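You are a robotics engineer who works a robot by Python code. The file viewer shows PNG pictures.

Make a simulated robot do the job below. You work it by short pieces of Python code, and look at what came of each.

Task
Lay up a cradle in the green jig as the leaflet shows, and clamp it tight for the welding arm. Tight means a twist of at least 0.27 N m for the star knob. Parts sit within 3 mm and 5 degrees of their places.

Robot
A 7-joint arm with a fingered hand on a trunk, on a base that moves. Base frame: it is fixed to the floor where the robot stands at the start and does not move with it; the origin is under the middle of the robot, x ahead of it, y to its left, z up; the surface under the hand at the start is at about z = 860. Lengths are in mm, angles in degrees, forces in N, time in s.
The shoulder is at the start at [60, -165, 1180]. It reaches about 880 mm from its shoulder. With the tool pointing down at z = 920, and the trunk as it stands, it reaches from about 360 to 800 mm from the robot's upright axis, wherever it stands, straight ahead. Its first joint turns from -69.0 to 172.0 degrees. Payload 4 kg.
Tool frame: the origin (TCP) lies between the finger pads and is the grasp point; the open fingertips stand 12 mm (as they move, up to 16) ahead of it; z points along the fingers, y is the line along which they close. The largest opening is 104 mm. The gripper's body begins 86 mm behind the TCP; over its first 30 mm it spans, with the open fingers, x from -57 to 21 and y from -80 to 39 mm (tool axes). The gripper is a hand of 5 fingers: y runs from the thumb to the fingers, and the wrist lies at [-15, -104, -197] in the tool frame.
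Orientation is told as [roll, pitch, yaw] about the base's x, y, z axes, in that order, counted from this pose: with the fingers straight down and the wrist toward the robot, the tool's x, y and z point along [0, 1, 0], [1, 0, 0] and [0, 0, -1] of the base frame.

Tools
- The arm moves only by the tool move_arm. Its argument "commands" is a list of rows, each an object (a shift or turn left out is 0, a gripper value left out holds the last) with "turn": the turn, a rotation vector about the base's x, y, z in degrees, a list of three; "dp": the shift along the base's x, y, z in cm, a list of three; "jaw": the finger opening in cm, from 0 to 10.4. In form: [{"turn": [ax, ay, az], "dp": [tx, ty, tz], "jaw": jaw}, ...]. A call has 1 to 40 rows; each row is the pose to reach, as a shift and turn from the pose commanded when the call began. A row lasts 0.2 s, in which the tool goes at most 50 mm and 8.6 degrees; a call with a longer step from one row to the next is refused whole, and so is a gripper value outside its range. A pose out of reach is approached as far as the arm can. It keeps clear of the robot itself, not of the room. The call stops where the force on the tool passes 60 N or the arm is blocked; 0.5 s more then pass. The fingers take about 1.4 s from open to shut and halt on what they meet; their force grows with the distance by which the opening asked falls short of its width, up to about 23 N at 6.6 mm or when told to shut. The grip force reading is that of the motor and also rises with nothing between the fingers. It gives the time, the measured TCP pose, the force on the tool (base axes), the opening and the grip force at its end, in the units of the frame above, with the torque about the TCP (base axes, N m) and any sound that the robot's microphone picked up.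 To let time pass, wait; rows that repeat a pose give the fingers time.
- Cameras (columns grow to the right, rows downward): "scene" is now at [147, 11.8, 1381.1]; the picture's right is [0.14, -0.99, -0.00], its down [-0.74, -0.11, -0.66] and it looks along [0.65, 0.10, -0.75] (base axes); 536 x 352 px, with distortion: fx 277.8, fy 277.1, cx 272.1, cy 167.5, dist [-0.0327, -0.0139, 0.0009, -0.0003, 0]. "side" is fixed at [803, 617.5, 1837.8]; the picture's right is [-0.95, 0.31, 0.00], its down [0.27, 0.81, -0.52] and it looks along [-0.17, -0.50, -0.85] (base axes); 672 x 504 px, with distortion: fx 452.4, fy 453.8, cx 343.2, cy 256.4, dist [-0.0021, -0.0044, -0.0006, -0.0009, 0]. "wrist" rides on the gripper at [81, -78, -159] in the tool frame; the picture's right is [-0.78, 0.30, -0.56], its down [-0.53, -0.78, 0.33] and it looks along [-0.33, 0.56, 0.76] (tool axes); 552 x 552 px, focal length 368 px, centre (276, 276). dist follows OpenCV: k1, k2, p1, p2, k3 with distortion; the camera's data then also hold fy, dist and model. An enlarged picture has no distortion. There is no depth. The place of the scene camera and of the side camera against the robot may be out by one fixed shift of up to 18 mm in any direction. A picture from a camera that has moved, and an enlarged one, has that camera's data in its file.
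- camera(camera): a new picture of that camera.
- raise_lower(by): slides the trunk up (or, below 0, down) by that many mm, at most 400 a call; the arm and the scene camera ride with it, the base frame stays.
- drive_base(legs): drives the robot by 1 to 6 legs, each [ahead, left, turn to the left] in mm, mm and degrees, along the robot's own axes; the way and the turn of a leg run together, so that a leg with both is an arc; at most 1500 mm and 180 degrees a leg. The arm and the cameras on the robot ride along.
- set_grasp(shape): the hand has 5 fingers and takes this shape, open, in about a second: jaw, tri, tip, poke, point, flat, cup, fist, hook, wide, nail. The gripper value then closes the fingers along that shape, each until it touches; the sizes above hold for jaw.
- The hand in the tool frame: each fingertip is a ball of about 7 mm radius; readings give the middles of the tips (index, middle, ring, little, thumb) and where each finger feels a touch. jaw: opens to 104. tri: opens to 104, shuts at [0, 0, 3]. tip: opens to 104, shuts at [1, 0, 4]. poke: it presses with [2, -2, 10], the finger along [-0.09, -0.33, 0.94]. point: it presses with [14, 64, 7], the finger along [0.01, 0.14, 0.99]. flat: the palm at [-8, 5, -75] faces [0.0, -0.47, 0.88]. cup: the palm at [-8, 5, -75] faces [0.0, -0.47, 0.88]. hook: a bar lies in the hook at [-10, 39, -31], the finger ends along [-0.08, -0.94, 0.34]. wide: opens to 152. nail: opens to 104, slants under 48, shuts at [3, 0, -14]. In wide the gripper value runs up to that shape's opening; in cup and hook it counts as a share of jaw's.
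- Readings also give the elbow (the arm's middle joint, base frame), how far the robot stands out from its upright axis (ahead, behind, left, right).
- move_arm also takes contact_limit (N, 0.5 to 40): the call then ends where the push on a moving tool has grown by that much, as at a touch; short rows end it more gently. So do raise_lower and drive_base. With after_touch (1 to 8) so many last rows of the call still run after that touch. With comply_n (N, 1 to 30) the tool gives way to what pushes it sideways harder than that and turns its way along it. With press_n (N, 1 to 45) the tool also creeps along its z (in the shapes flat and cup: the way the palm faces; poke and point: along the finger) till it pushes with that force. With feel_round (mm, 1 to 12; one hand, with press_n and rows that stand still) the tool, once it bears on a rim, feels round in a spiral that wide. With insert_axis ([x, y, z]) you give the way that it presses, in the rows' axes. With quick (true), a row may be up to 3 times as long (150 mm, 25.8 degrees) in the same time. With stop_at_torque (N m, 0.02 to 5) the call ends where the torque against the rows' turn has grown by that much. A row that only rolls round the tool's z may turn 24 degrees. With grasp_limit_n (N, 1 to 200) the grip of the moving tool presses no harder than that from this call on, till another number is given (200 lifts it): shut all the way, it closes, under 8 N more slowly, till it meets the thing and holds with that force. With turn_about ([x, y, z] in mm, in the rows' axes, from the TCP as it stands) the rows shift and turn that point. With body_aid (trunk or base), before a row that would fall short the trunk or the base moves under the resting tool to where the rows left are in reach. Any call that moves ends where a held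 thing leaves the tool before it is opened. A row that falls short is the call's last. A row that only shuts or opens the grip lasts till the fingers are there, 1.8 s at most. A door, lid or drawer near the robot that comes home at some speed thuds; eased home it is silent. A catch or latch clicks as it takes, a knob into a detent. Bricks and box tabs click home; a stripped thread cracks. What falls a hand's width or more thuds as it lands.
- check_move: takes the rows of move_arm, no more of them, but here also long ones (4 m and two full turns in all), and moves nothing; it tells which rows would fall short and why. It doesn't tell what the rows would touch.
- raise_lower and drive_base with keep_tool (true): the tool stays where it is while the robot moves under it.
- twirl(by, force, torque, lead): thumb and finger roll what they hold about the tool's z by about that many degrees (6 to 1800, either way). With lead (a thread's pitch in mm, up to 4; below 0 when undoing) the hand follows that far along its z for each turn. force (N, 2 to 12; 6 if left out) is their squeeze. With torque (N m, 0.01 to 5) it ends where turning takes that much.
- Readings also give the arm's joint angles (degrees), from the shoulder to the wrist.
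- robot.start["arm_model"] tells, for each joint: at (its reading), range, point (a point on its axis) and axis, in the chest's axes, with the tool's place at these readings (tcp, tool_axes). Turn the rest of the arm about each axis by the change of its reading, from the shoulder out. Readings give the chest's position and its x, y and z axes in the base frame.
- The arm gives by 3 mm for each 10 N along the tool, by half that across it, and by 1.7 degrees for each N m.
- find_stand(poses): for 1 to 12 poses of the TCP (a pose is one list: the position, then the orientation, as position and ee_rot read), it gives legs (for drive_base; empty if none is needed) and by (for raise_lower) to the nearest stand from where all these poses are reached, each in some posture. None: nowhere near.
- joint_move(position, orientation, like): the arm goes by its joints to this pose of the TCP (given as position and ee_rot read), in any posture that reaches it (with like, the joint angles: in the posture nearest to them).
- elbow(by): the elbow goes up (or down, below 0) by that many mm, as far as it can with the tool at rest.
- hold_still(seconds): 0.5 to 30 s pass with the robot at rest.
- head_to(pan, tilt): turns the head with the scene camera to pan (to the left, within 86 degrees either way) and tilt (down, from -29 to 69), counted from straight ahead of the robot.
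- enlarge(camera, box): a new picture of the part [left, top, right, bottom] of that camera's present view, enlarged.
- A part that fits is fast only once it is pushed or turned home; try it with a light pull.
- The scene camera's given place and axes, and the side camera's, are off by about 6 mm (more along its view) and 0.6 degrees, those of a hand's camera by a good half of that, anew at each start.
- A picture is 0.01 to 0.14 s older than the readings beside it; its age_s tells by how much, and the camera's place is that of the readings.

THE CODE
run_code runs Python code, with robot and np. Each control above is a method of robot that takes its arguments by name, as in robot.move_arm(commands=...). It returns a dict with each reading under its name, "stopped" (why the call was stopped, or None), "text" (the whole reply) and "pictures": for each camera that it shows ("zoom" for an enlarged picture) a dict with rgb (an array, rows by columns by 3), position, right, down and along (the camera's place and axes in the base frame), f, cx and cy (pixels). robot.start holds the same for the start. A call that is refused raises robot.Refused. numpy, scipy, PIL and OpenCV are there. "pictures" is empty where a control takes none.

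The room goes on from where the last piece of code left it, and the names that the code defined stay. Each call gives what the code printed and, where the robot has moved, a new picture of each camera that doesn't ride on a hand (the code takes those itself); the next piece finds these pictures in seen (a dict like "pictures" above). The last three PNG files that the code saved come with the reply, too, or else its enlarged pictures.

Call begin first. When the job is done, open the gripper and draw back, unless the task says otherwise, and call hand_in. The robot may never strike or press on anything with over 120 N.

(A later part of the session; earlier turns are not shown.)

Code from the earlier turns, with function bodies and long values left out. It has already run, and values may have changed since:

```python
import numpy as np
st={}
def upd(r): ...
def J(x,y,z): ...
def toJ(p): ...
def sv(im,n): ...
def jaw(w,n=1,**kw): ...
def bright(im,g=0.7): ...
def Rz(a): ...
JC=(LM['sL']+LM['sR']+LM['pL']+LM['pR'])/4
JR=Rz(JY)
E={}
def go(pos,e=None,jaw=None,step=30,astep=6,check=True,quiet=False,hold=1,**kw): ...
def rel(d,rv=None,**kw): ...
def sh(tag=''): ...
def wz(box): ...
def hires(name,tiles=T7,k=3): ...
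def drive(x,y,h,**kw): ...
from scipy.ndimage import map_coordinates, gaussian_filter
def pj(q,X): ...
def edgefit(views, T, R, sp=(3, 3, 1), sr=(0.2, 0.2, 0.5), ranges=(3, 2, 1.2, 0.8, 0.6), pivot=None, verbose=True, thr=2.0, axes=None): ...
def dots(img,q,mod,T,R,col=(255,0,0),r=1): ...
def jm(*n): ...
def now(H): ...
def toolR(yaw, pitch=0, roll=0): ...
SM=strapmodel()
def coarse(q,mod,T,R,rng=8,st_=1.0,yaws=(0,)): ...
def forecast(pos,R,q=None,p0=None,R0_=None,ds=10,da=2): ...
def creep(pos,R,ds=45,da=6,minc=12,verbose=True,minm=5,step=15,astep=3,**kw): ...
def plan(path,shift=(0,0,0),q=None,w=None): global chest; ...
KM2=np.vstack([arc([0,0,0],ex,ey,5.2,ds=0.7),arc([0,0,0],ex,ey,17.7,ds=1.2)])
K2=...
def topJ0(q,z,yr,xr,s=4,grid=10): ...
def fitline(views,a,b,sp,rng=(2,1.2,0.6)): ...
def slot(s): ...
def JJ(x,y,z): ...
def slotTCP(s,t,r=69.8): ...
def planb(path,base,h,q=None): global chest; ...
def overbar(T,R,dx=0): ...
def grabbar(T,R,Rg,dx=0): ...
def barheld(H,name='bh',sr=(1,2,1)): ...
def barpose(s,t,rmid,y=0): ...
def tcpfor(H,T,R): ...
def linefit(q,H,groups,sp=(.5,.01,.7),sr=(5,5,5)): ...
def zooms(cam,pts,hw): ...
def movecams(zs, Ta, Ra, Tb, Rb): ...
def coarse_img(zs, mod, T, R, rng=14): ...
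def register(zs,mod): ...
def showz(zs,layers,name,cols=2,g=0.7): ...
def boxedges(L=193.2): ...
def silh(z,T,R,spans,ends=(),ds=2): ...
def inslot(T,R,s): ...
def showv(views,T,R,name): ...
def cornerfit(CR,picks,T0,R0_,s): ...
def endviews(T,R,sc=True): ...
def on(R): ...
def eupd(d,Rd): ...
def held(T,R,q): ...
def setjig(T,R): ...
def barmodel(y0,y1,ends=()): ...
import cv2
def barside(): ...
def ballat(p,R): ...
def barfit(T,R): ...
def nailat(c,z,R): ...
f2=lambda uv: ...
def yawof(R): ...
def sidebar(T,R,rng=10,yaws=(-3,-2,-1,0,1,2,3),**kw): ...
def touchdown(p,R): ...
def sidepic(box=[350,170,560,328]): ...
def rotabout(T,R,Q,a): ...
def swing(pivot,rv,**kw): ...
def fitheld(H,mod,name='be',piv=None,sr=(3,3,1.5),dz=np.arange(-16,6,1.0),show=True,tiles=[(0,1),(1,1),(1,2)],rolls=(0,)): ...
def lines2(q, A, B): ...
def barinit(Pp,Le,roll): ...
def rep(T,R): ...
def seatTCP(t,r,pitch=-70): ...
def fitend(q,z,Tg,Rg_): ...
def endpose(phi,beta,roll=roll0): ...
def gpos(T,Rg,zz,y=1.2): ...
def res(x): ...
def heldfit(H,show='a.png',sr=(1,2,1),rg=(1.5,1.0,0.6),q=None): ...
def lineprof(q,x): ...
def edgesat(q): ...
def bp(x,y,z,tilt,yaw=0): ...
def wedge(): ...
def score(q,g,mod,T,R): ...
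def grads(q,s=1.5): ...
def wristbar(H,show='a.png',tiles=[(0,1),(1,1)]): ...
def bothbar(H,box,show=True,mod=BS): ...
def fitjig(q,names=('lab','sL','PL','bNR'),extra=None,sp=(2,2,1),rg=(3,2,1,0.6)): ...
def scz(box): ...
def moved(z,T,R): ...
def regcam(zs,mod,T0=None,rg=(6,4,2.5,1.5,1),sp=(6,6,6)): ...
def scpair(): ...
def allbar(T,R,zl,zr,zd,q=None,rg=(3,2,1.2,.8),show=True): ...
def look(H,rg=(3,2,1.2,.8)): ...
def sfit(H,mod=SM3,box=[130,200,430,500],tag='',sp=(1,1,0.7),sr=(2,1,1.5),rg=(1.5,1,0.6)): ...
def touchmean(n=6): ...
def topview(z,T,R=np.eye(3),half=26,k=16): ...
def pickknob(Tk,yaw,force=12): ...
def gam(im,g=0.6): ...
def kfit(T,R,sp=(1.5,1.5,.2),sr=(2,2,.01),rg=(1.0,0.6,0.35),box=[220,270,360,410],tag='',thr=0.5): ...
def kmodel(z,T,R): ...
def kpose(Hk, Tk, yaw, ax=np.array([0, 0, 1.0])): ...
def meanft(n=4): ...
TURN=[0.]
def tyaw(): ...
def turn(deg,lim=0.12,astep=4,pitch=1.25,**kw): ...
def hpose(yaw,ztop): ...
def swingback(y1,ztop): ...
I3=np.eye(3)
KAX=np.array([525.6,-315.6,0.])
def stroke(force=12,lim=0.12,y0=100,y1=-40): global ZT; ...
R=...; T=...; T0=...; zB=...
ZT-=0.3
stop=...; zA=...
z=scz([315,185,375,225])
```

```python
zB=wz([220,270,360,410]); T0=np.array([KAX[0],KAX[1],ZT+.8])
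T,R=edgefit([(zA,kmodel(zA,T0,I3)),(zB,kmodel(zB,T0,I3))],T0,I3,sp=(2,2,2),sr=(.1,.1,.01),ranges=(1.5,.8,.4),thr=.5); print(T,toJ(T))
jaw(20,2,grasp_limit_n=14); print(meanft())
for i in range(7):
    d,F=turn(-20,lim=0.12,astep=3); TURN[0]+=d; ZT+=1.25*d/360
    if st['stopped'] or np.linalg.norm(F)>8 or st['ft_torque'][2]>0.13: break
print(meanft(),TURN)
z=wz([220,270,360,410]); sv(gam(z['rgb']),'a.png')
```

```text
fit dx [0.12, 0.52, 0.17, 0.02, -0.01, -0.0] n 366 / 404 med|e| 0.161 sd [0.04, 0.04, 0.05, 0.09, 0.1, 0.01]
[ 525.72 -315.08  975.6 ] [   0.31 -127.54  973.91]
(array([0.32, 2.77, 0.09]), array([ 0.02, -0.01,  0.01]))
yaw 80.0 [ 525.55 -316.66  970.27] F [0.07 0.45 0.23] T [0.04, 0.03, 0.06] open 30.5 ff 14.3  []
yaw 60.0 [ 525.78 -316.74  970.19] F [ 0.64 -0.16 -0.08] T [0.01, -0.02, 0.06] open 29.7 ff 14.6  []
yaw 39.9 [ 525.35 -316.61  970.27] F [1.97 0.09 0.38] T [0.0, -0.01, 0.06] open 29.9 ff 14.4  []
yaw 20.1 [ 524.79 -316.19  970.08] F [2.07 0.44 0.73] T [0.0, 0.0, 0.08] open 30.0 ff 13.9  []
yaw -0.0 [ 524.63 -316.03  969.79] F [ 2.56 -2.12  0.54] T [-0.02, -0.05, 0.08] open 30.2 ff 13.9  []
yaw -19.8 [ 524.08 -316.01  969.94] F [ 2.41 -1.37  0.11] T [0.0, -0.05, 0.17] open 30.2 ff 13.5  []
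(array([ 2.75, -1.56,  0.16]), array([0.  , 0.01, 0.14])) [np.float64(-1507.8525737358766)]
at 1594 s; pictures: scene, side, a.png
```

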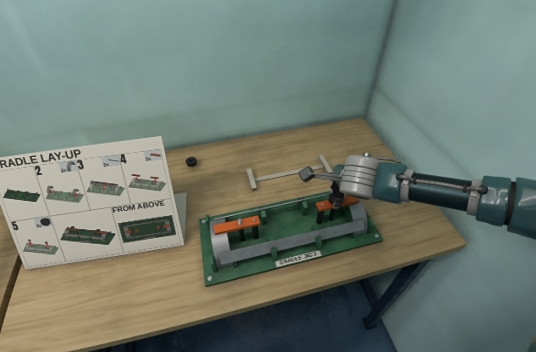

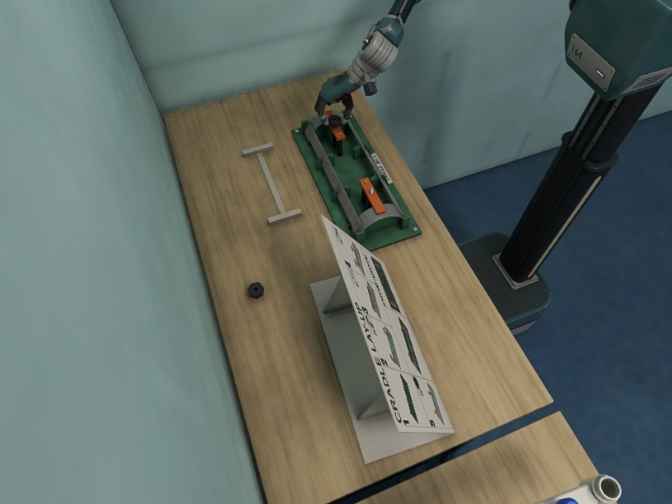

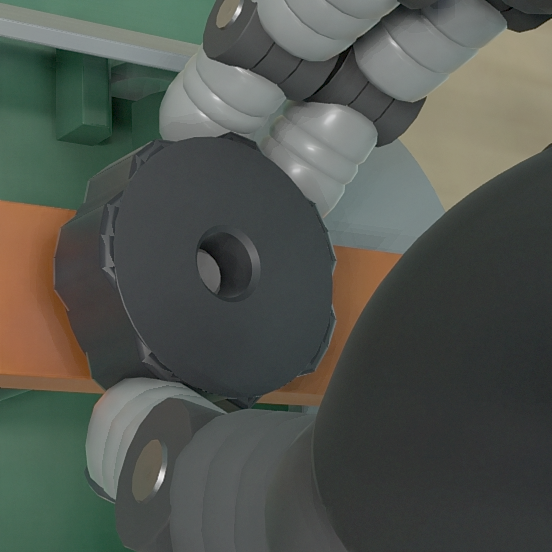

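```python
jaw(52,1); swingback(70,ZT); F0,T0q=meanft(8); print('zero',F0,T0q)
KB=[220,270,360,410]
def rim(z,T,r0=17.9,r1=18.5):
    a=np.radians(np.arange(0,360,0.25)); out=[]
    for r in np.arange(r0,r1+.01,0.2):
        P=T+np.c_[r*np.cos(a),r*np.sin(a),-0.3+0*a]; uv,_=pj(z,P)
        out.append(np.stack([map_coordinates(z['rgb'][...,c].astype(float),[uv[:,1],uv[:,0]],order=1) for c in range(3)],-1))
    return np.array(out)
def kloc(z,zt=None):
    T0=np.array([KAX[0],KAX[1]+.4,(ZT+1.0) if zt is None else zt]); T,R=edgefit([(z,kmodel(z,T0,I3))],T0,I3,sp=(2,2,.05),sr=(.05,.05,.01),ranges=(2,1,.5,.3),thr=.5,verbose=False); return T
def ktop(z): return gam(topview(z,kloc(z),I3,22,9),0.55)
z0=wz(KB); tops=[ktop(z0)]
jaw(10,3,grasp_limit_n=200); sh(); print(meanft(4))
LOG=[]
for i in range(10):
    d,F=turn(-5,lim=None,astep=1.5,pitch=0)
    Fm,Tm=meanft(4); print('   mean',Fm,np.round(Tm-T0q,3).tolist(),st['fingertips'][0],st['fingertips'][1],st['fingertips'][4]); LOG.append((tyaw(),Tm[2]-T0q[2]))
    if i%2==1 or Tm[2]-T0q[2]>0.33: tops.append(ktop(wz(KB)))
    if Tm[2]-T0q[2]>0.33 or np.linalg.norm(Fm)>10: break
while len(tops)%3: tops.append(0*tops[0])
sv(np.vstack([np.hstack(tops[i:i+3]) for i in range(0,len(tops),3)]),'a.png')
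```

```text
zero [ 0.05  0.24 -0.  ] [-0.   -0.01 -0.  ]
 est [ 525.42 -316.29  970.41] [-0.09 -0.83 69.97] F [0.4, -0.1, -1.7] T [-0.02, -0.05, 0.04] open 29.4 ff 23.0 stop None {'mean force': [0.35, 0.36, -0.12], 'touch': [[7.7, 18.1, 4.1], [-7.2, 18.0, 2.4], None, None, [1.0, -18.0, 2.7]]}
(array([ 1.23, -0.3 , -2.52]), array([-0.  , -0.01,  0.  ]))
yaw 65.1 [ 525.54 -316.38  970.48] F [ 1.95  0.37 -3.43] T [0.01, -0.04, 0.13] open 28.7 ff 22.9  []
   mean [ 2.96  1.34 -3.46] [0.006, -0.014, 0.149] [9.4, 22.2, 4.4] [-7.7, 21.2, 3.9] [0.3, -22.4, 3.2]
yaw 60.3 [ 525.52 -316.53  970.74] F [ 3.84  1.19 -0.06] T [0.0, -0.03, 0.19] open 28.5 ff 22.4  []
   mean [ 3.72  1.31 -0.15] [0.011, -0.019, 0.196] [9.4, 22.2, 4.4] [-9.1, 21.2, 4.1] [1.2, -22.8, 4.0]
yaw 55.3 [ 525.48 -316.49  970.68] F [3.11 1.23 0.12] T [0.02, 0.01, 0.24] open 28.5 ff 22.7  []
   mean [ 2.42  1.58 -0.07] [0.046, -0.009, 0.144] [9.4, 22.2, 4.4] [-9.1, 21.2, 4.1] [0.1, -21.2, 3.7]
yaw 50.4 [ 525.18 -316.48  970.74] F [ 0.22  1.51 -0.28] T [0.04, -0.01, 0.22] open 28.4 ff 23.6  []
   mean [1.25 2.1  0.13] [0.041, -0.009, 0.221] [7.9, 22.1, 3.6] [-9.1, 21.2, 4.1] [0.8, -21.7, 2.5]
yaw 45.4 [ 524.95 -316.58  970.58] F [ 1.14  2.44 -2.27] T [0.03, 0.01, 0.26] open 28.1 ff 23.4  []
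   mean [ 1.31  3.18 -2.19] [0.056, -0.021, 0.234] [7.9, 22.1, 3.6] [-9.1, 21.2, 4.1] [0.1, -22.1, 2.7]
yaw 40.4 [ 524.77 -316.51  970.46] F [1.21 2.62 0.12] T [0.02, -0.06, 0.28] open 28.1 ff 23.0  []
   mean [ 1.95  2.45 -0.23] [0.041, -0.004, 0.261] [7.9, 22.1, 3.6] [-9.1, 21.2, 4.1] [-0.7, -21.1, 2.4]
yaw 35.5 [ 524.81 -316.63  970.41] F [1.02 1.7  0.12] T [0.05, -0.01, 0.3] open 28.1 ff 23.5  []
   mean [ 0.79  1.8  -0.02] [0.024, -0.019, 0.264] [7.9, 22.1, 3.6] [-9.1, 21.4, 2.7] [0.3, -21.4, 3.3]
yaw 30.6 [ 524.84 -316.55  970.52] F [ 1.35  0.07 -0.14] T [0.03, 0.03, 0.36] open 27.9 ff 23.1  []
   mean [ 1.28 -0.91 -0.07] [-0.001, 0.024, 0.271] [7.9, 22.1, 3.6] [-9.1, 21.4, 2.7] [-0.1, -22.6, 2.8]
yaw 25.6 [ 524.84 -316.31  970.86] F [ 2.27 -0.21  0.27] T [-0.02, 0.05, 0.36] open 27.5 ff 23.1  []
   mean [ 2.35 -0.39 -0.04] [0.016, 0.031, 0.294] [7.9, 22.1, 3.6] [-9.1, 21.4, 2.7] [-0.1, -22.6, 2.8]
yaw 20.6 [ 524.46 -315.83  970.89] F [ 0.02  2.43 -0.24] T [-0.02, 0.06, 0.27] open 28.1 ff 23.0  []
   mean [0.06 3.11 0.07] [0.004, 0.056, 0.219] [8.3, 21.0, 3.6] [-9.6, 22.2, 4.2] [1.2, -20.7, 3.0]
at 1642 s; pictures: scene, side, a.png
```

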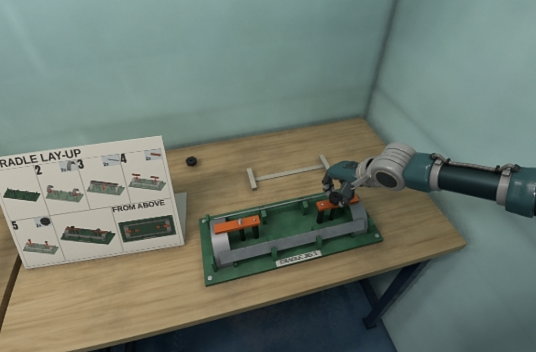

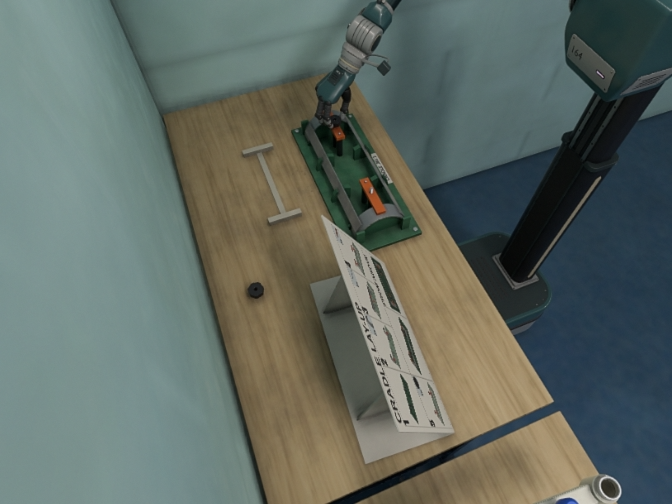

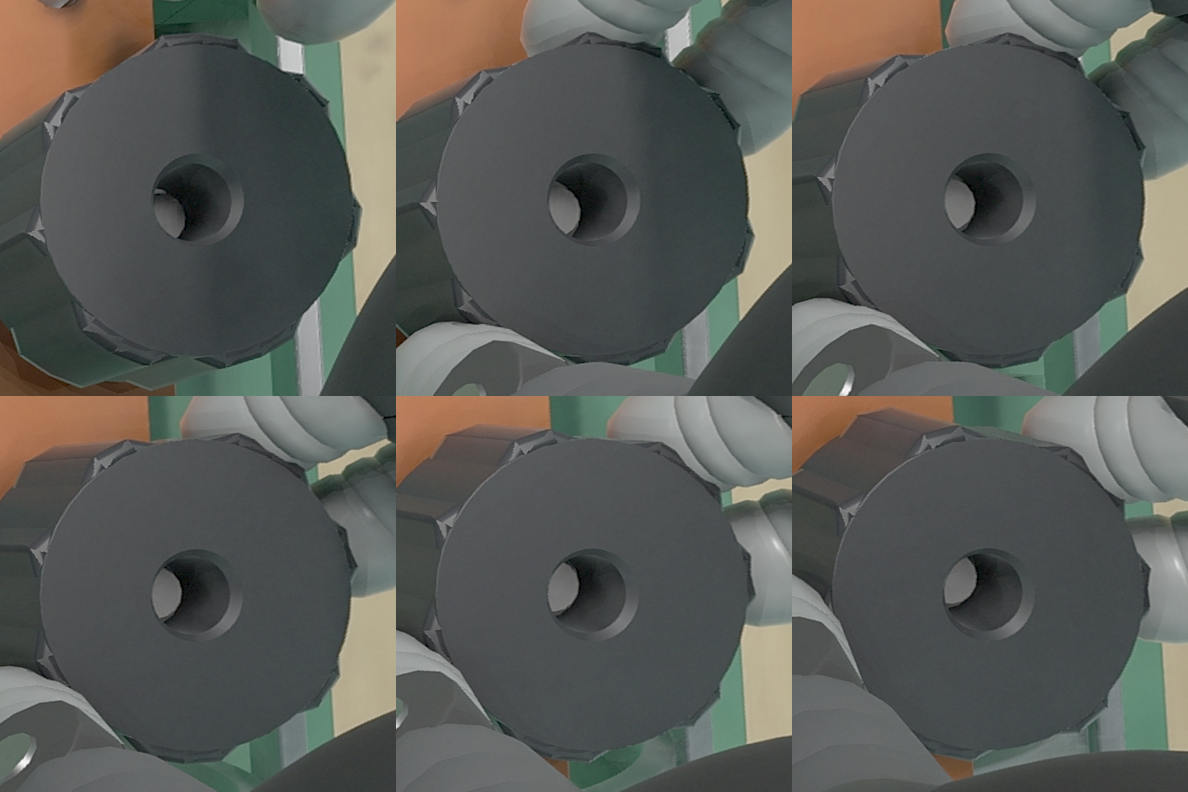

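```python
tops=[]
for i in range(6):
    d,F=turn(-6,lim=None,astep=1.5,pitch=0)
    Fm,Tm=meanft(2); print('   mean',Fm,np.round(Tm-T0q,3).tolist(),st['touch']); LOG.append((tyaw(),Tm[2]-T0q[2]))
    tops.append(ktop(wz(KB)))
    if Tm[2]-T0q[2]>0.38 or np.linalg.norm(Fm)>10: break
while len(tops)%3: tops.append(0*tops[0])
sv(np.vstack([np.hstack(tops[i:i+3]) for i in range(0,len(tops),3)]),'a.png')
```

```text
yaw 14.5 [ 524.47 -315.06  970.82] F [ 0.28  4.86 -0.39] T [-0.03, 0.05, 0.21] open 27.7 ff 23.1  []
   mean [ 0.67  4.36 -0.65] [0.014, 0.021, 0.239] [[6.2, 17.4, 3.7], [-8.1, 18.8, 3.9], None, None, [-1.9, -17.8, 2.7]]
yaw 8.6 [ 524.8  -314.45  970.83] F [-0.45  4.88 -0.08] T [0.0, 0.04, 0.36] open 27.5 ff 22.9  []
   mean [-0.3   5.11 -0.12] [-0.031, 0.046, 0.379] [[6.3, 16.7, 4.1], [-7.7, 19.0, 3.9], None, None, [-1.0, -18.5, 2.8]]
yaw 2.7 [ 524.73 -313.86  970.57] F [0.4  4.97 0.59] T [0.02, 0.01, 0.45] open 27.8 ff 23.3  []
   mean [0.54 4.01 0.  ] [0.014, 0.046, 0.359] [[6.9, 16.7, 4.4], [-7.7, 18.6, 4.0], None, None, [0.3, -16.6, 2.9]]
yaw -3.2 [ 524.78 -313.77  971.06] F [ 0.89  5.19 -2.38] T [0.04, 0.03, 0.44] open 27.4 ff 22.9  []
   mean [ 1.05  4.92 -2.45] [-0.001, 0.001, 0.389] [[6.2, 15.9, 4.3], [-8.4, 18.9, 3.8], None, None, [-0.5, -17.4, 3.8]]
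at 1652 s; pictures: scene, side, a.png
```

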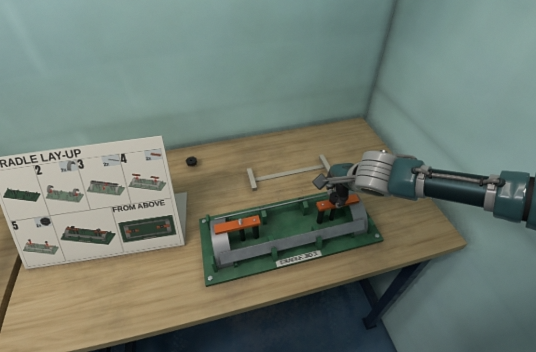

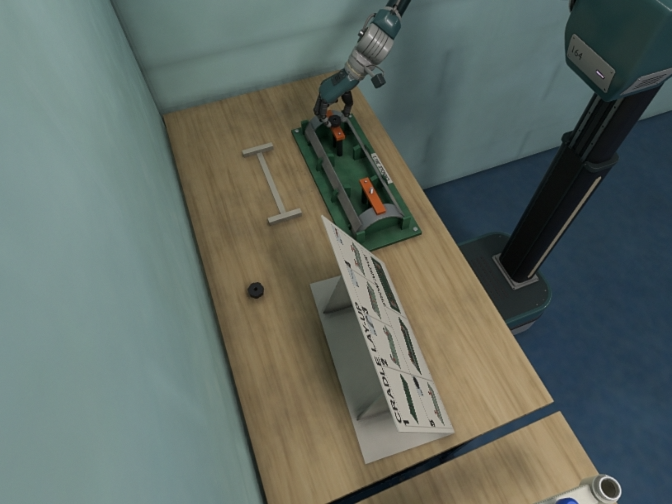

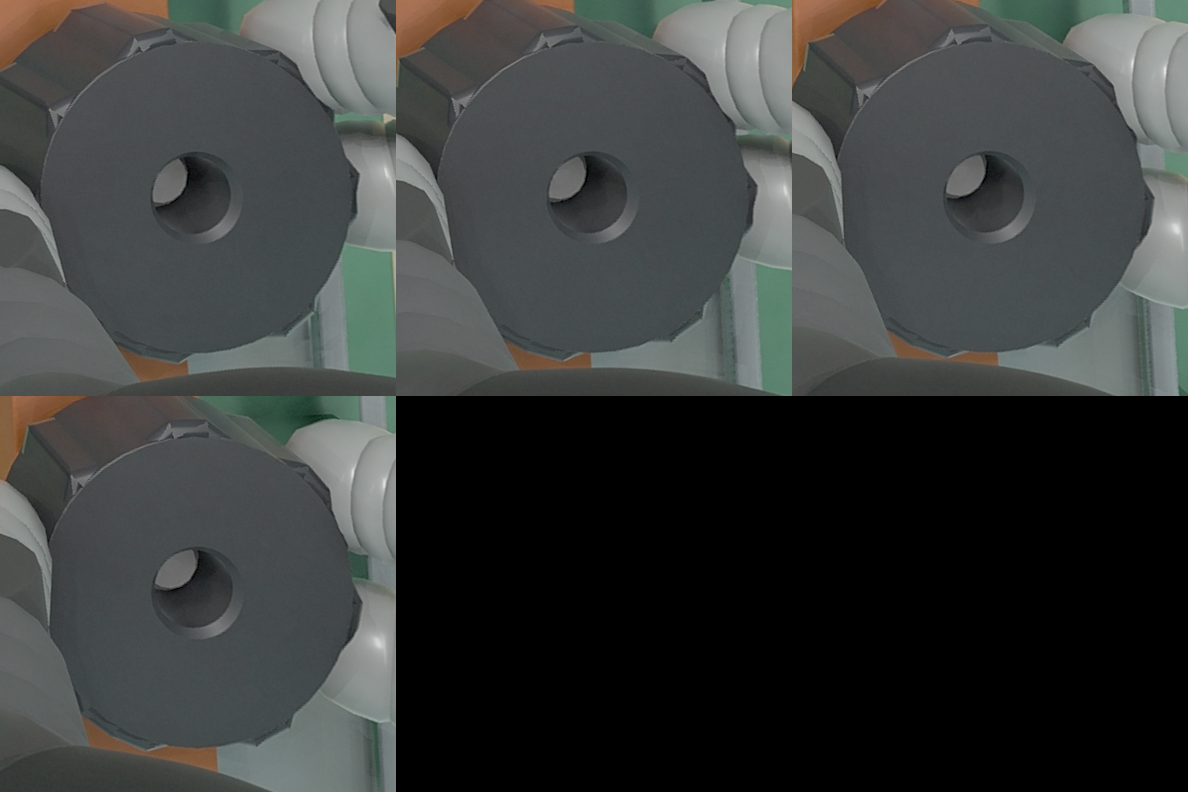

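```python
jaw(52,2); sh(); t1=ktop(wz(KB))
upd(robot.hold_still(seconds=5)); t2=ktop(wz(KB))
sv(np.hstack([tops[3],t1,t2]),'a.png')
KR_done=dict(turn=TURN[0],top=t2.copy())
ok=creep(E['p']+[0,0,45],E['R'],step=8,ds=60,contact_limit=3,verbose=False); print(ok)
q0=plan([([540,-200,1020],toolR(20))])
for base in [(130,-40,3.4),(150,0,3.4)]:
    print(base); d=np.array(base[:2])-np.array(st['robot x, y, heading'][:2])
    for yw in (25,35,45):
        planb([([540+d[0],-200+d[1],1020],toolR(20)),([840,-60,930],toolR(yw)),([849,82,905],toolR(yw)),([849,82,881],toolR(yw))],base,1345,q0)
```

```text
est [ 524.78 -313.77  971.06] [ 0.34 -0.56 -3.2 ] F [-0.6, -0.2, -0.3] T [-0.01, 0.0, -0.01] open 51.8 ff 0.2 stop None {'mean force': [0.55, 0.0, -0.28]}
[ 525.17 -314.7  1016.17] [ 72.  71. -91. 106.  45. -51.  61.] [167.9, -505.2, 1305.6] ((371, 'cam'), (121, 'elbow')) [0.4, 0.0, 0.8] 
True
   [ 540 -200 1020] [ 75.  59. -93. 103.  55. -46.  41.] (38, 4) clr 123 elbow z 1294
(130, -40, 3.4)
   [ 714. -206. 1020.] [ 75.  60. -93. 103.  56. -45.  40.] (41, 4) clr 143 elbow [ 399. -472. 1297.]
   [840 -60 930] [ 70.  23. -94.  57.  65. -36.  25.] (43, 4) clr 52 elbow [ 508. -296. 1236.]
   [849  82 905] [ 67.  -4. -93.  28.  67. -34.  20.] (19, 2) clr 35 elbow [ 510. -140. 1216.]
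   [849  82 881] [ 65. -10. -89.  14.  73. -31.   8.] (12, 4) clr 35 elbow [ 495. -104. 1205.]
   [ 714. -206. 1020.] [ 75.  60. -93. 103.  56. -45.  40.] (41, 4) clr 143 elbow [ 399. -472. 1297.]
   [840 -60 930] [ 70.  23. -93.  54.  80. -34.   2.] (43, 4) clr 55 elbow [ 509. -294. 1235.]
   [849  82 905] [ 67.  -5. -90.  22.  83. -33.  -5.] (18, 2) clr 34 elbow [ 508. -132. 1216.]
   [849  82 881] [ 64. -13. -84.   6.  89. -31. -21.] (4, 4) clr 38 elbow [ 491.  -89. 1207.]
   [ 714. -206. 1020.] [ 75.  60. -93. 103.  56. -45.  40.] (41, 4) clr 143 elbow [ 399. -472. 1297.]
   [840 -60 930] [ 69.  21. -89.  48.  93. -37. -21.] (43, 4) clr 61 elbow [ 508. -287. 1229.]
   [849  82 905] [ 67. -13. -82.   4. 100. -37. -40.] (2, 4) clr 33 elbow [ 498.  -89. 1222.]
   [849  82 881] [ 64.  -8. -82.  12.  94. -35. -34.] (2, 4) clr 29 elbow [ 496. -114. 1199.]
(150, 0, 3.4)
   [ 734. -166. 1020.] [ 75.  60. -93. 103.  56. -45.  40.] (41, 4) clr 163 elbow [ 419. -432. 1297.]
   [840 -60 930] [ 70.  31. -95.  66.  63. -35.  27.] (43, 4) clr 52 elbow [ 513. -299. 1242.]
   [849  82 905] [ 68.   9. -95.  47.  58. -36.  33.] (32, 2) clr 35 elbow [ 536. -173. 1217.]
   [849  82 881] [ 66.   6. -95.  42.  59. -33.  30.] (29, 2) clr 35 elbow [ 531. -160. 1205.]
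   [ 734. -166. 1020.] [ 75.  60. -93. 103.  56. -45.  40.] (41, 4) clr 163 elbow [ 419. -432. 1297.]
   [840 -60 930] [ 70.  31. -94.  62.  78. -33.   4.] (43, 4) clr 55 elbow [ 514. -298. 1242.]
   [849  82 905] [ 69.   9. -96.  44.  73. -32.  12.] (32, 2) clr 34 elbow [ 537. -173. 1220.]
   [849  82 881] [ 66.   6. -95.  39.  76. -30.   7.] (29, 2) clr 38 elbow [ 531. -159. 1206.]
   [ 734. -166. 1020.] [ 75.  60. -93. 103.  56. -45.  40.] (41, 4) clr 163 elbow [ 419. -432. 1297.]
   [840 -60 930] [ 69.  30. -91.  58.  93. -35. -20.] (43, 4) clr 61 elbow [ 514. -293. 1236.]
   [849  82 905] [ 68.   8. -93.  39.  89. -33. -13.] (31, 2) clr 35 elbow [ 536. -167. 1217.]
   [849  82 881] [ 65.   5. -91.  33.  92. -32. -20.] (28, 2) clr 39 elbow [ 530. -150. 1203.]
at 1663 s; pictures: scene, side, a.png
```

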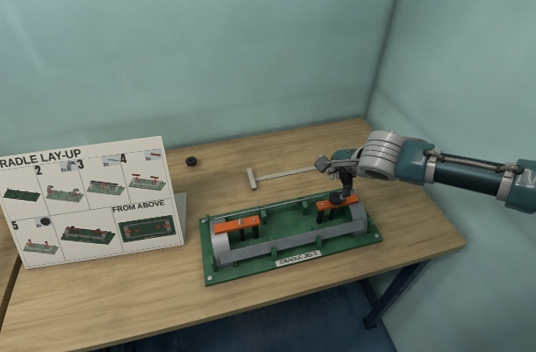

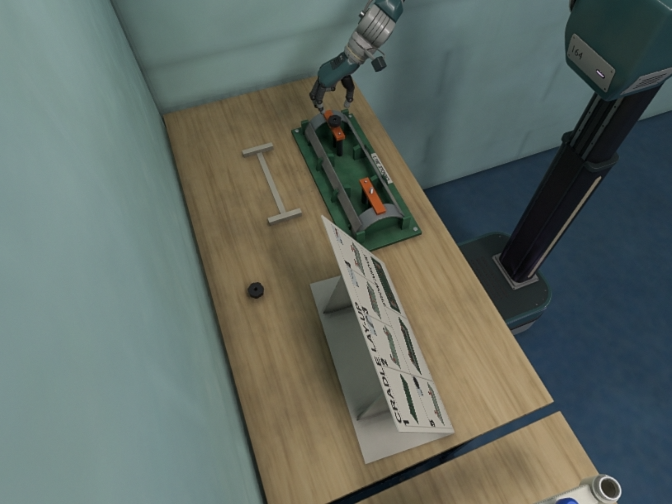

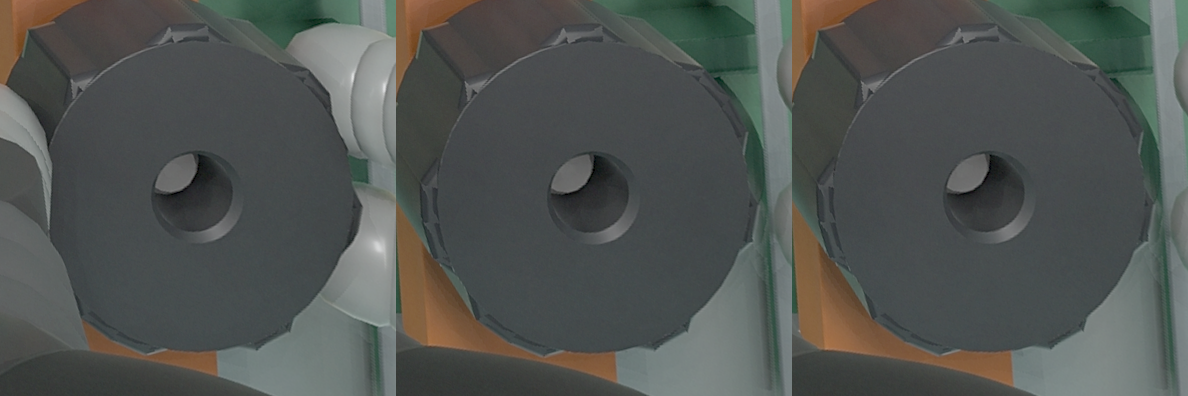

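```python
ok=creep([540,-200,1020],toolR(20),verbose=False,ds=100,da=12); assert ok
drive(140,10,3.4)
jaw(54,1)
ok=creep([835,-40,930],toolR(33),verbose=True,ds=60,da=12); assert ok
q=hires('k2a'); T0,_=coarse(q,KM2,K2+[0,0,1.8],I3,rng=5); print(T0)
im=bright(q['rgb']); dots(im,q,KM2,T0,I3,(0,255,255)); sv(cv2.resize(im,(1100,1100),interpolation=cv2.INTER_AREA),'a.png')
```

```text
[ 540.79 -200.85 1020.72] [ 75.  59. -93. 104.  54. -46.  42.] [226.3, -472.7, 1298.5] ((260, 'hand2'), (154, 'elbow')) [-0.7, 0.7, -0.3] 
drive est [ 727.09 -160.43 1019.17] [-0.03  0.02 19.5 ] F [-0.9, 0.7, 0.1] T [0.02, 0.01, -0.01] open 51.8 ff 0.0 stop None 
base [142.0, 5.1, 3.3]
[ 752.79 -130.36  998.03] [ 74.  52. -93.  96.  56. -43.  37.] [437.8, -400.0, 1284.0] ((162, 'cam'), (145, 'hand6')) [0.1, -0.2, 0.3] 
[ 781.53 -101.    974.09] [ 72.  45. -93.  86.  59. -40.  31.] [462.8, -365.3, 1266.2] ((132, 'cam'), (115, 'hand6')) [-0.1, -0.5, 0.1] 
[808.66 -69.27 952.52] [ 72.  37. -95.  75.  64. -36.  24.] [488.9, -326.3, 1257.8] ((105, 'cam'), (86, 'hand6')) [-0.1, 0.2, 0.4] 
[834.67 -40.26 930.72] [ 70.  28. -94.  63.  73. -34.  11.] [509.7, -285.1, 1242.8] ((88, 'cam'), (61, 'hand6')) [-0.9, -0.6, 0.0] 
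[849.04  78.56 884.72]
at 1673 s; pictures: scene, side, a.png
```

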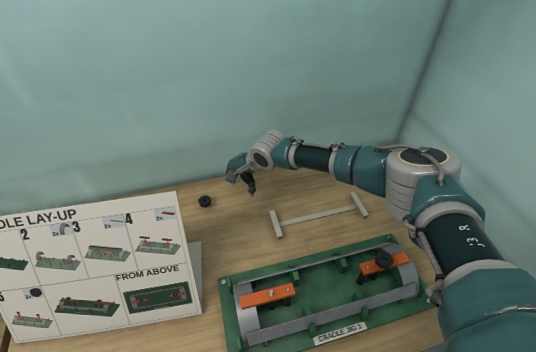

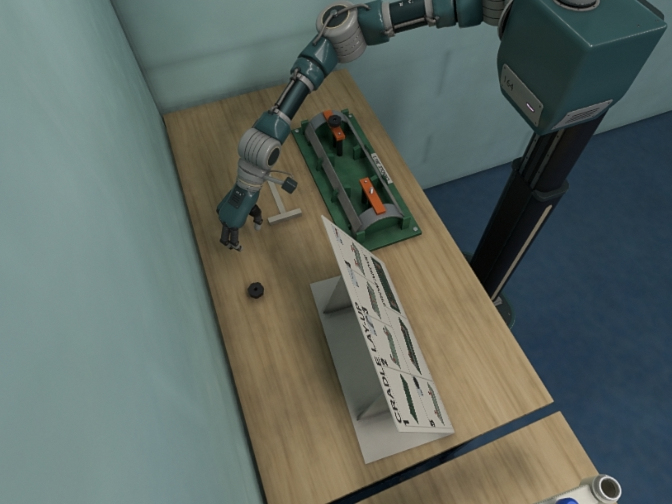

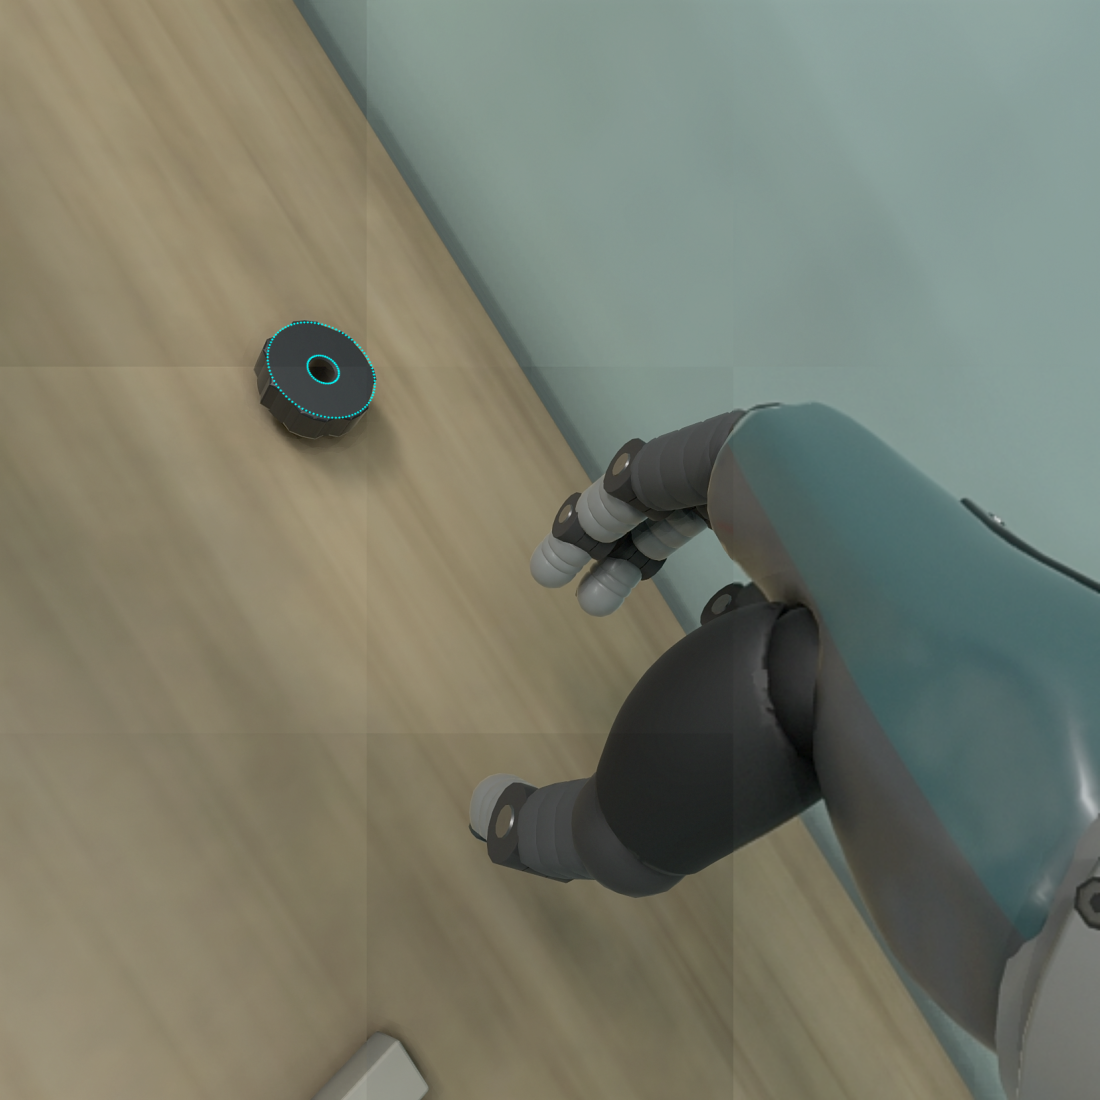

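```python
Tk,_=edgefit([(q,kmodel(q,T0,I3))],T0,I3,sp=(2,2,.05),sr=(.02,.02,.01),ranges=(1.5,1,.5),thr=.7); print(Tk)
ok=creep([843,15,905],toolR(33,-1),verbose=True,ds=60,contact_limit=4); assert ok
def pickknob(Tk,yaw,force=12):
    Rk=toolR(yaw,-1.0); p=Tk-Rk@np.array([0,0.8,-3.5])
    ok=creep([p[0],p[1],905],Rk,verbose=True,contact_limit=3,ds=35); assert ok
    go([p[0],p[1],893],Rk,step=4,contact_limit=3); assert not st['stopped']
    z=wz([200,260,360,420]); Tn,_=edgefit([(z,kmodel(z,Tk,I3))],Tk,I3,sp=(2,2,.05),sr=(.01,.01,.01),ranges=(2,1,.5),thr=.7); print(Tn)
    p=Tn-Rk@np.array([0,0.8,-3.5])
    go(p,Rk,step=4,contact_limit=3); assert not st['stopped']
    go(p,Rk,step=4,contact_limit=3,quiet=True)
    jaw(20,3,grasp_limit_n=force); sh(); print(st['fingertips'])
    rel([0,0,5],step=2,hold=2)
    return Tn
Tn=pickknob(Tk,33)
T,R,Hk,im=kfit(Tn+[0,0,5],I3,rg=(1.5,.8,.4,.3)); sv(im,'a.png')
```

```text
fit dx [-0.19, 0.23, 0.0, 0.0, -0.0, 0.0] n 189 / 202 med|e| 0.123 sd [0.06, 0.05, 0.05, 0.02, 0.02, 0.01]
[848.85  78.8  884.72]
[839.11 -12.16 917.82] [ 69.  24. -94.  59.  71. -32.  13.] [515.0, -260.7, 1230.9] ((67, 'cam'), (55, 'hand6')) [-0.1, -0.2, 0.1] 
[842.75  14.63 904.66] [ 68.  19. -93.  54.  70. -32.  13.] [514.1, -230.8, 1219.0] ((51, 'cam'), (49, 'hand6')) [-0.9, -0.2, 0.2] 
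[845.36  46.21 904.6 ] [ 68.  15. -95.  50.  70. -32.  15.] [524.5, -207.5, 1221.8] ((34, 'cam'), (46, 'hand6')) [-0.5, 0.1, -0.3] 
[848.17  79.03 905.31] [ 68.  10. -94.  46.  69. -32.  16.] [525.4, -174.9, 1216.2] ((30, 'cam'), (41, 'hand6')) [0.0, 0.2, -0.7] 
 est [847.94  78.33 893.  ] [ 0.04 -1.02 32.91] F [0.0, -0.3, 0.4] T [-0.01, 0.01, -0.02] open 53.0 ff 0.1 stop None 
fit dx [0.23, 0.52, -0.0, 0.0, 0.0, -0.0] n 194 / 202 med|e| 0.126 sd [0.06, 0.04, 0.05, 0.01, 0.01, 0.01]
[849.08  79.32 884.72]
 est [848.14  78.94 881.22] [ 0.03 -1.02 32.96] F [0.0, 0.0, 0.5] T [0.01, 0.01, 0.0] open 53.0 ff 0.1 stop None 
 est [848.17  78.95 881.22] [ 0.03 -1.02 32.96] F [0.1, -0.1, 0.4] T [-0.01, -0.03, 0.03] open 28.8 ff 11.9 stop None {'mean force': [0.05, -0.08, 0.6], 'touch': [[9.4, 16.4, 4.2], [-6.9, 16.0, 4.1], None, None, [-0.4, -18.9, 2.8]]}
[[9.9, 20.6, 3.9], [-8.0, 21.2, 4.5], [-25.3, -7.4, -61.6], [-35.1, -8.3, -67.3], [-0.9, -24.8, 3.1]]
 est [848.18  78.78 886.09] [ 0.01 -1.01 32.93] F [-1.1, 0.1, -0.6] T [-0.01, 0.0, 0.0] open 28.1 ff 12.5 stop None {'mean force': [-0.15, -0.29, -0.1], 'touch': [[9.1, 15.6, 4.0], [-7.2, 15.5, 3.7], None, None, [0.5, -18.4, 3.0]]}
fit dx [-1.96, -0.26, -0.03, 0.19, 0.15, 0.0] n 193 / 202 med|e| 0.082 sd [0.14, 0.05, 0.19, 0.42, 0.33, 0.01]
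 knob [847.12  79.06 889.69] axis tilt [ 0.15 -0.19] in tool [ 0.82 -0.67 -3.62]
at 1686 s; pictures: scene, side, a.png
```

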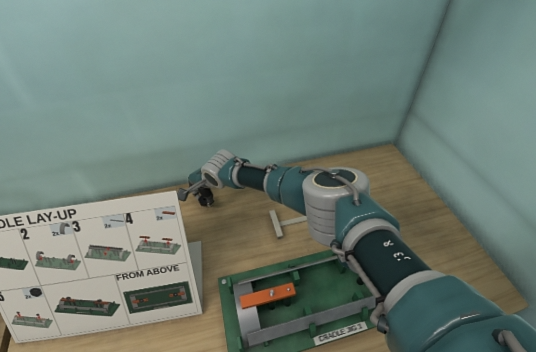

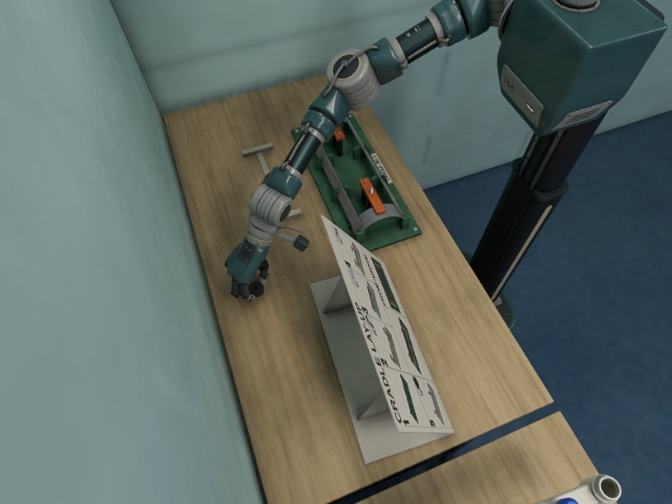

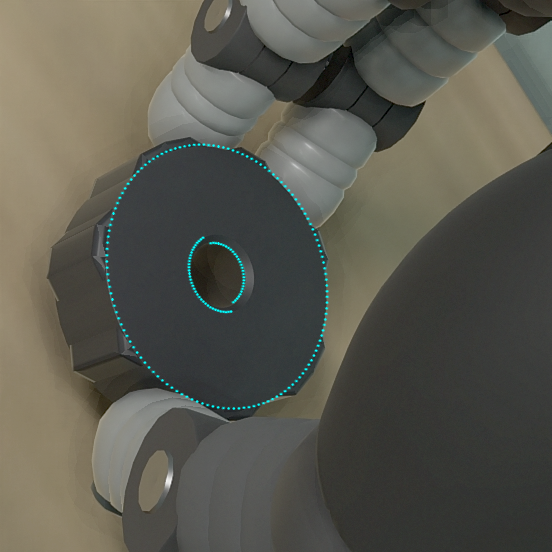

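```python
ok=creep([843,10,892],E['R'],step=6,ds=40,verbose=False,contact_limit=4); assert ok
ok=creep([830,-50,905],E['R'],step=8,ds=70,verbose=False); assert ok
T,R=now(Hk); T,R,Hk,im=kfit(T,R,rg=(1.5,0.8,0.4,0.3))
ok=creep([760,-130,1020],toolR(50,-1),step=10,astep=2,ds=90,da=10,verbose=False); assert ok
drive(-70,-10,3.4)
T,R=now(Hk); T,R,Hk,im=kfit(T,R,rg=(1.5,0.8,0.4,0.3)); sv(im,'a.png')
s=J(0,128.1,975)
plan([(J(24,128.1,1010),toolR(100))]+[(s,toolR(y)) for y in (100,50,0,-30,-40)])
```

```text
[843.25   9.91 892.09] [ 67.  19. -94.  52.  71. -30.  12.] [516.7, -232.2, 1213.8] ((60, 'cam'), (57, 'hand6')) [-1.1, 0.5, -0.3] 
[830.39 -49.83 905.45] [ 68.  29. -94.  62.  72. -30.  11.] [500.7, -288.4, 1226.9] ((100, 'cam'), (73, 'hand6')) [0.1, -0.7, 0.6] 
fit dx [0.19, -0.09, -0.03, 0.06, 0.26, 0.0] n 196 / 202 med|e| 0.1 sd [0.14, 0.05, 0.18, 0.45, 0.34, 0.01]
 knob [829.51 -49.64 909.03] axis tilt [ 0.37 -0.3 ] in tool [ 0.64 -0.56 -3.59]
[ 760.34 -130.22 1019.57] [ 74.  52. -88.  86.  91. -41. -17.] [442.3, -397.0, 1285.5] ((203, 'hand3'), (148, 'hand9')) [-0.2, 1.2, 0.0] 
drive est [ 551.14 -142.97 1020.33] [ 0.05 -1.11 50.1 ] F [-0.1, -0.3, -0.4] T [0.03, -0.02, -0.03] open 29.3 ff 12.0 stop None {'touch': [[7.9, 17.6, 4.6], [-7.0, 15.6, 3.7], None, None, [0.5, -19.0, 2.2]]}
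base [-69.6, -8.9, 3.4]
fit dx [0.13, -0.04, -0.02, -1.24, -1.09, -0.0] n 182 / 202 med|e| 0.067 sd [0.14, 0.05, 0.18, 0.48, 0.33, 0.01]
 knob [ 550.39 -143.05 1023.89] axis tilt [-0.98  0.64] in tool [ 0.53 -0.47 -3.57]
   [ 534.  -58. 1011.] [ 72.  33. -82.  64. 113. -69. -75.] (46, 6) clr 121 elbow z 1258
   [510. -60. 976.] [ 68.  35. -83.  69. 112. -64. -74.] (47, 6) clr 122 elbow z 1242
   [510. -60. 976.] [ 71.  45. -93.  93.  72. -38.   6.] (51, 4) clr 117 elbow z 1242
   [510. -60. 976.] [ 63.  39. -85. 101.  31. -70.  75.] (42, 4) clr 117 elbow z 1224
   [510. -60. 976.] [ 61.  30. -82.  96.  28. -92.  99.] (23, 6) clr 145 elbow z 1203
   [510. -60. 976.] [ 61.  27. -80.  93.  28. -99. 106.] (16, 6) clr 142 elbow z 1196
at 1698 s; pictures: scene, side, a.png
```

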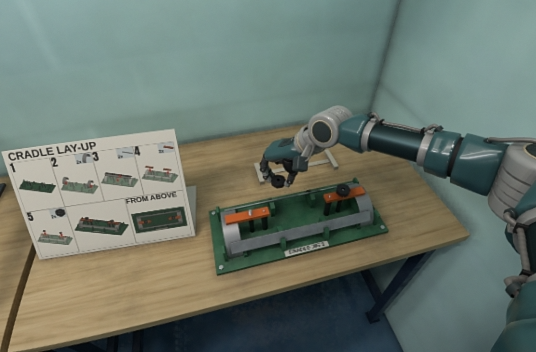

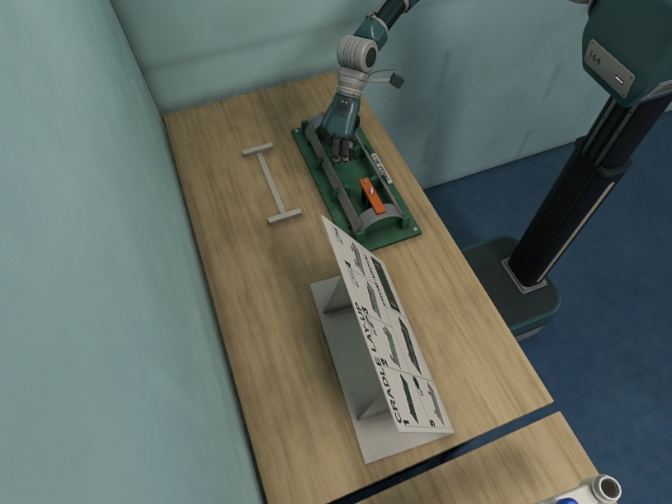

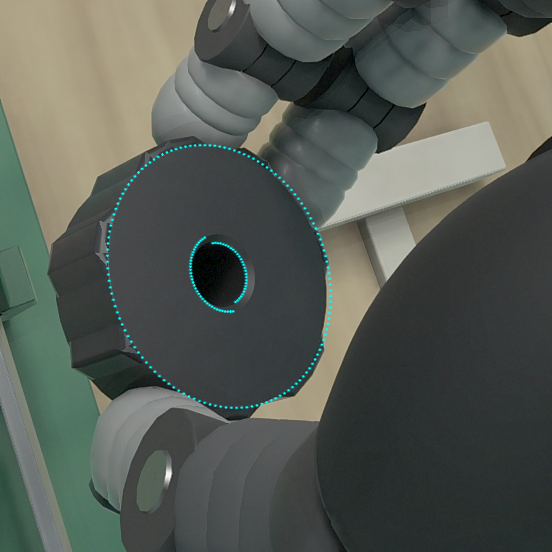

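```python
p,Rt=kpose(Hk,J(24,128.1,1012),110)
ok=creep(p,Rt,step=12,astep=4,ds=60,da=16,verbose=False); assert ok
p,Rt=kpose(Hk,J(24,132,996),110); go(p,Rt,step=4,contact_limit=2)
q=hires('k2b'); m=jm('sL')
T0,_=coarse(q,jm('sL','bNL'),JC,JR,rng=5); print(T0,JC)
Tj,Rj=edgefit([(q,m)],T0,JR,sp=(2,2,.1),sr=(.02,.02,.02),ranges=(1.5,1,0.6),thr=1); print(Tj,JC)
im=bright(q['rgb']); dots(im,q,m,Tj,Rj,(0,255,255)); dots(im,q,SM,Tj+Rj@(JR.T@(J(0,128.1,949.7)-JC)),Rz(yawof(JR)-90),(0,255,0)); sv(im[500:1656,0:1200],'a.png')
```

```text
[ 534.11  -57.95 1010.13] [ 72.  28. -80.  56. 114. -78. -86.] [301.5, -295.8, 1254.2] ((120, 'hand9'), (323, 'elbow')) [0.0, 0.2, -0.5] 
 est [533.54 -53.78 993.04] [  1.24  -1.05 109.99] F [-0.3, -0.9, -0.2] T [-0.01, 0.0, 0.0] open 29.7 ff 12.3 stop None {'touch': [[8.1, 16.9, 4.2], [-7.5, 15.7, 3.7], None, None, [-0.4, -18.8, 2.7]]}
[ 517.34 -189.21    1.38] [ 516.34 -190.21    1.38]
fit dx [-0.08, -0.21, -0.0, -0.0, -0.0, 0.0] n 33 / 33 med|e| 0.147 sd [0.36, 0.34, 0.1, 0.02, 0.02, 0.02]
[ 517.28 -189.42    1.38] [ 516.34 -190.21    1.38]
at 1706 s; pictures: scene, side, a.png
```

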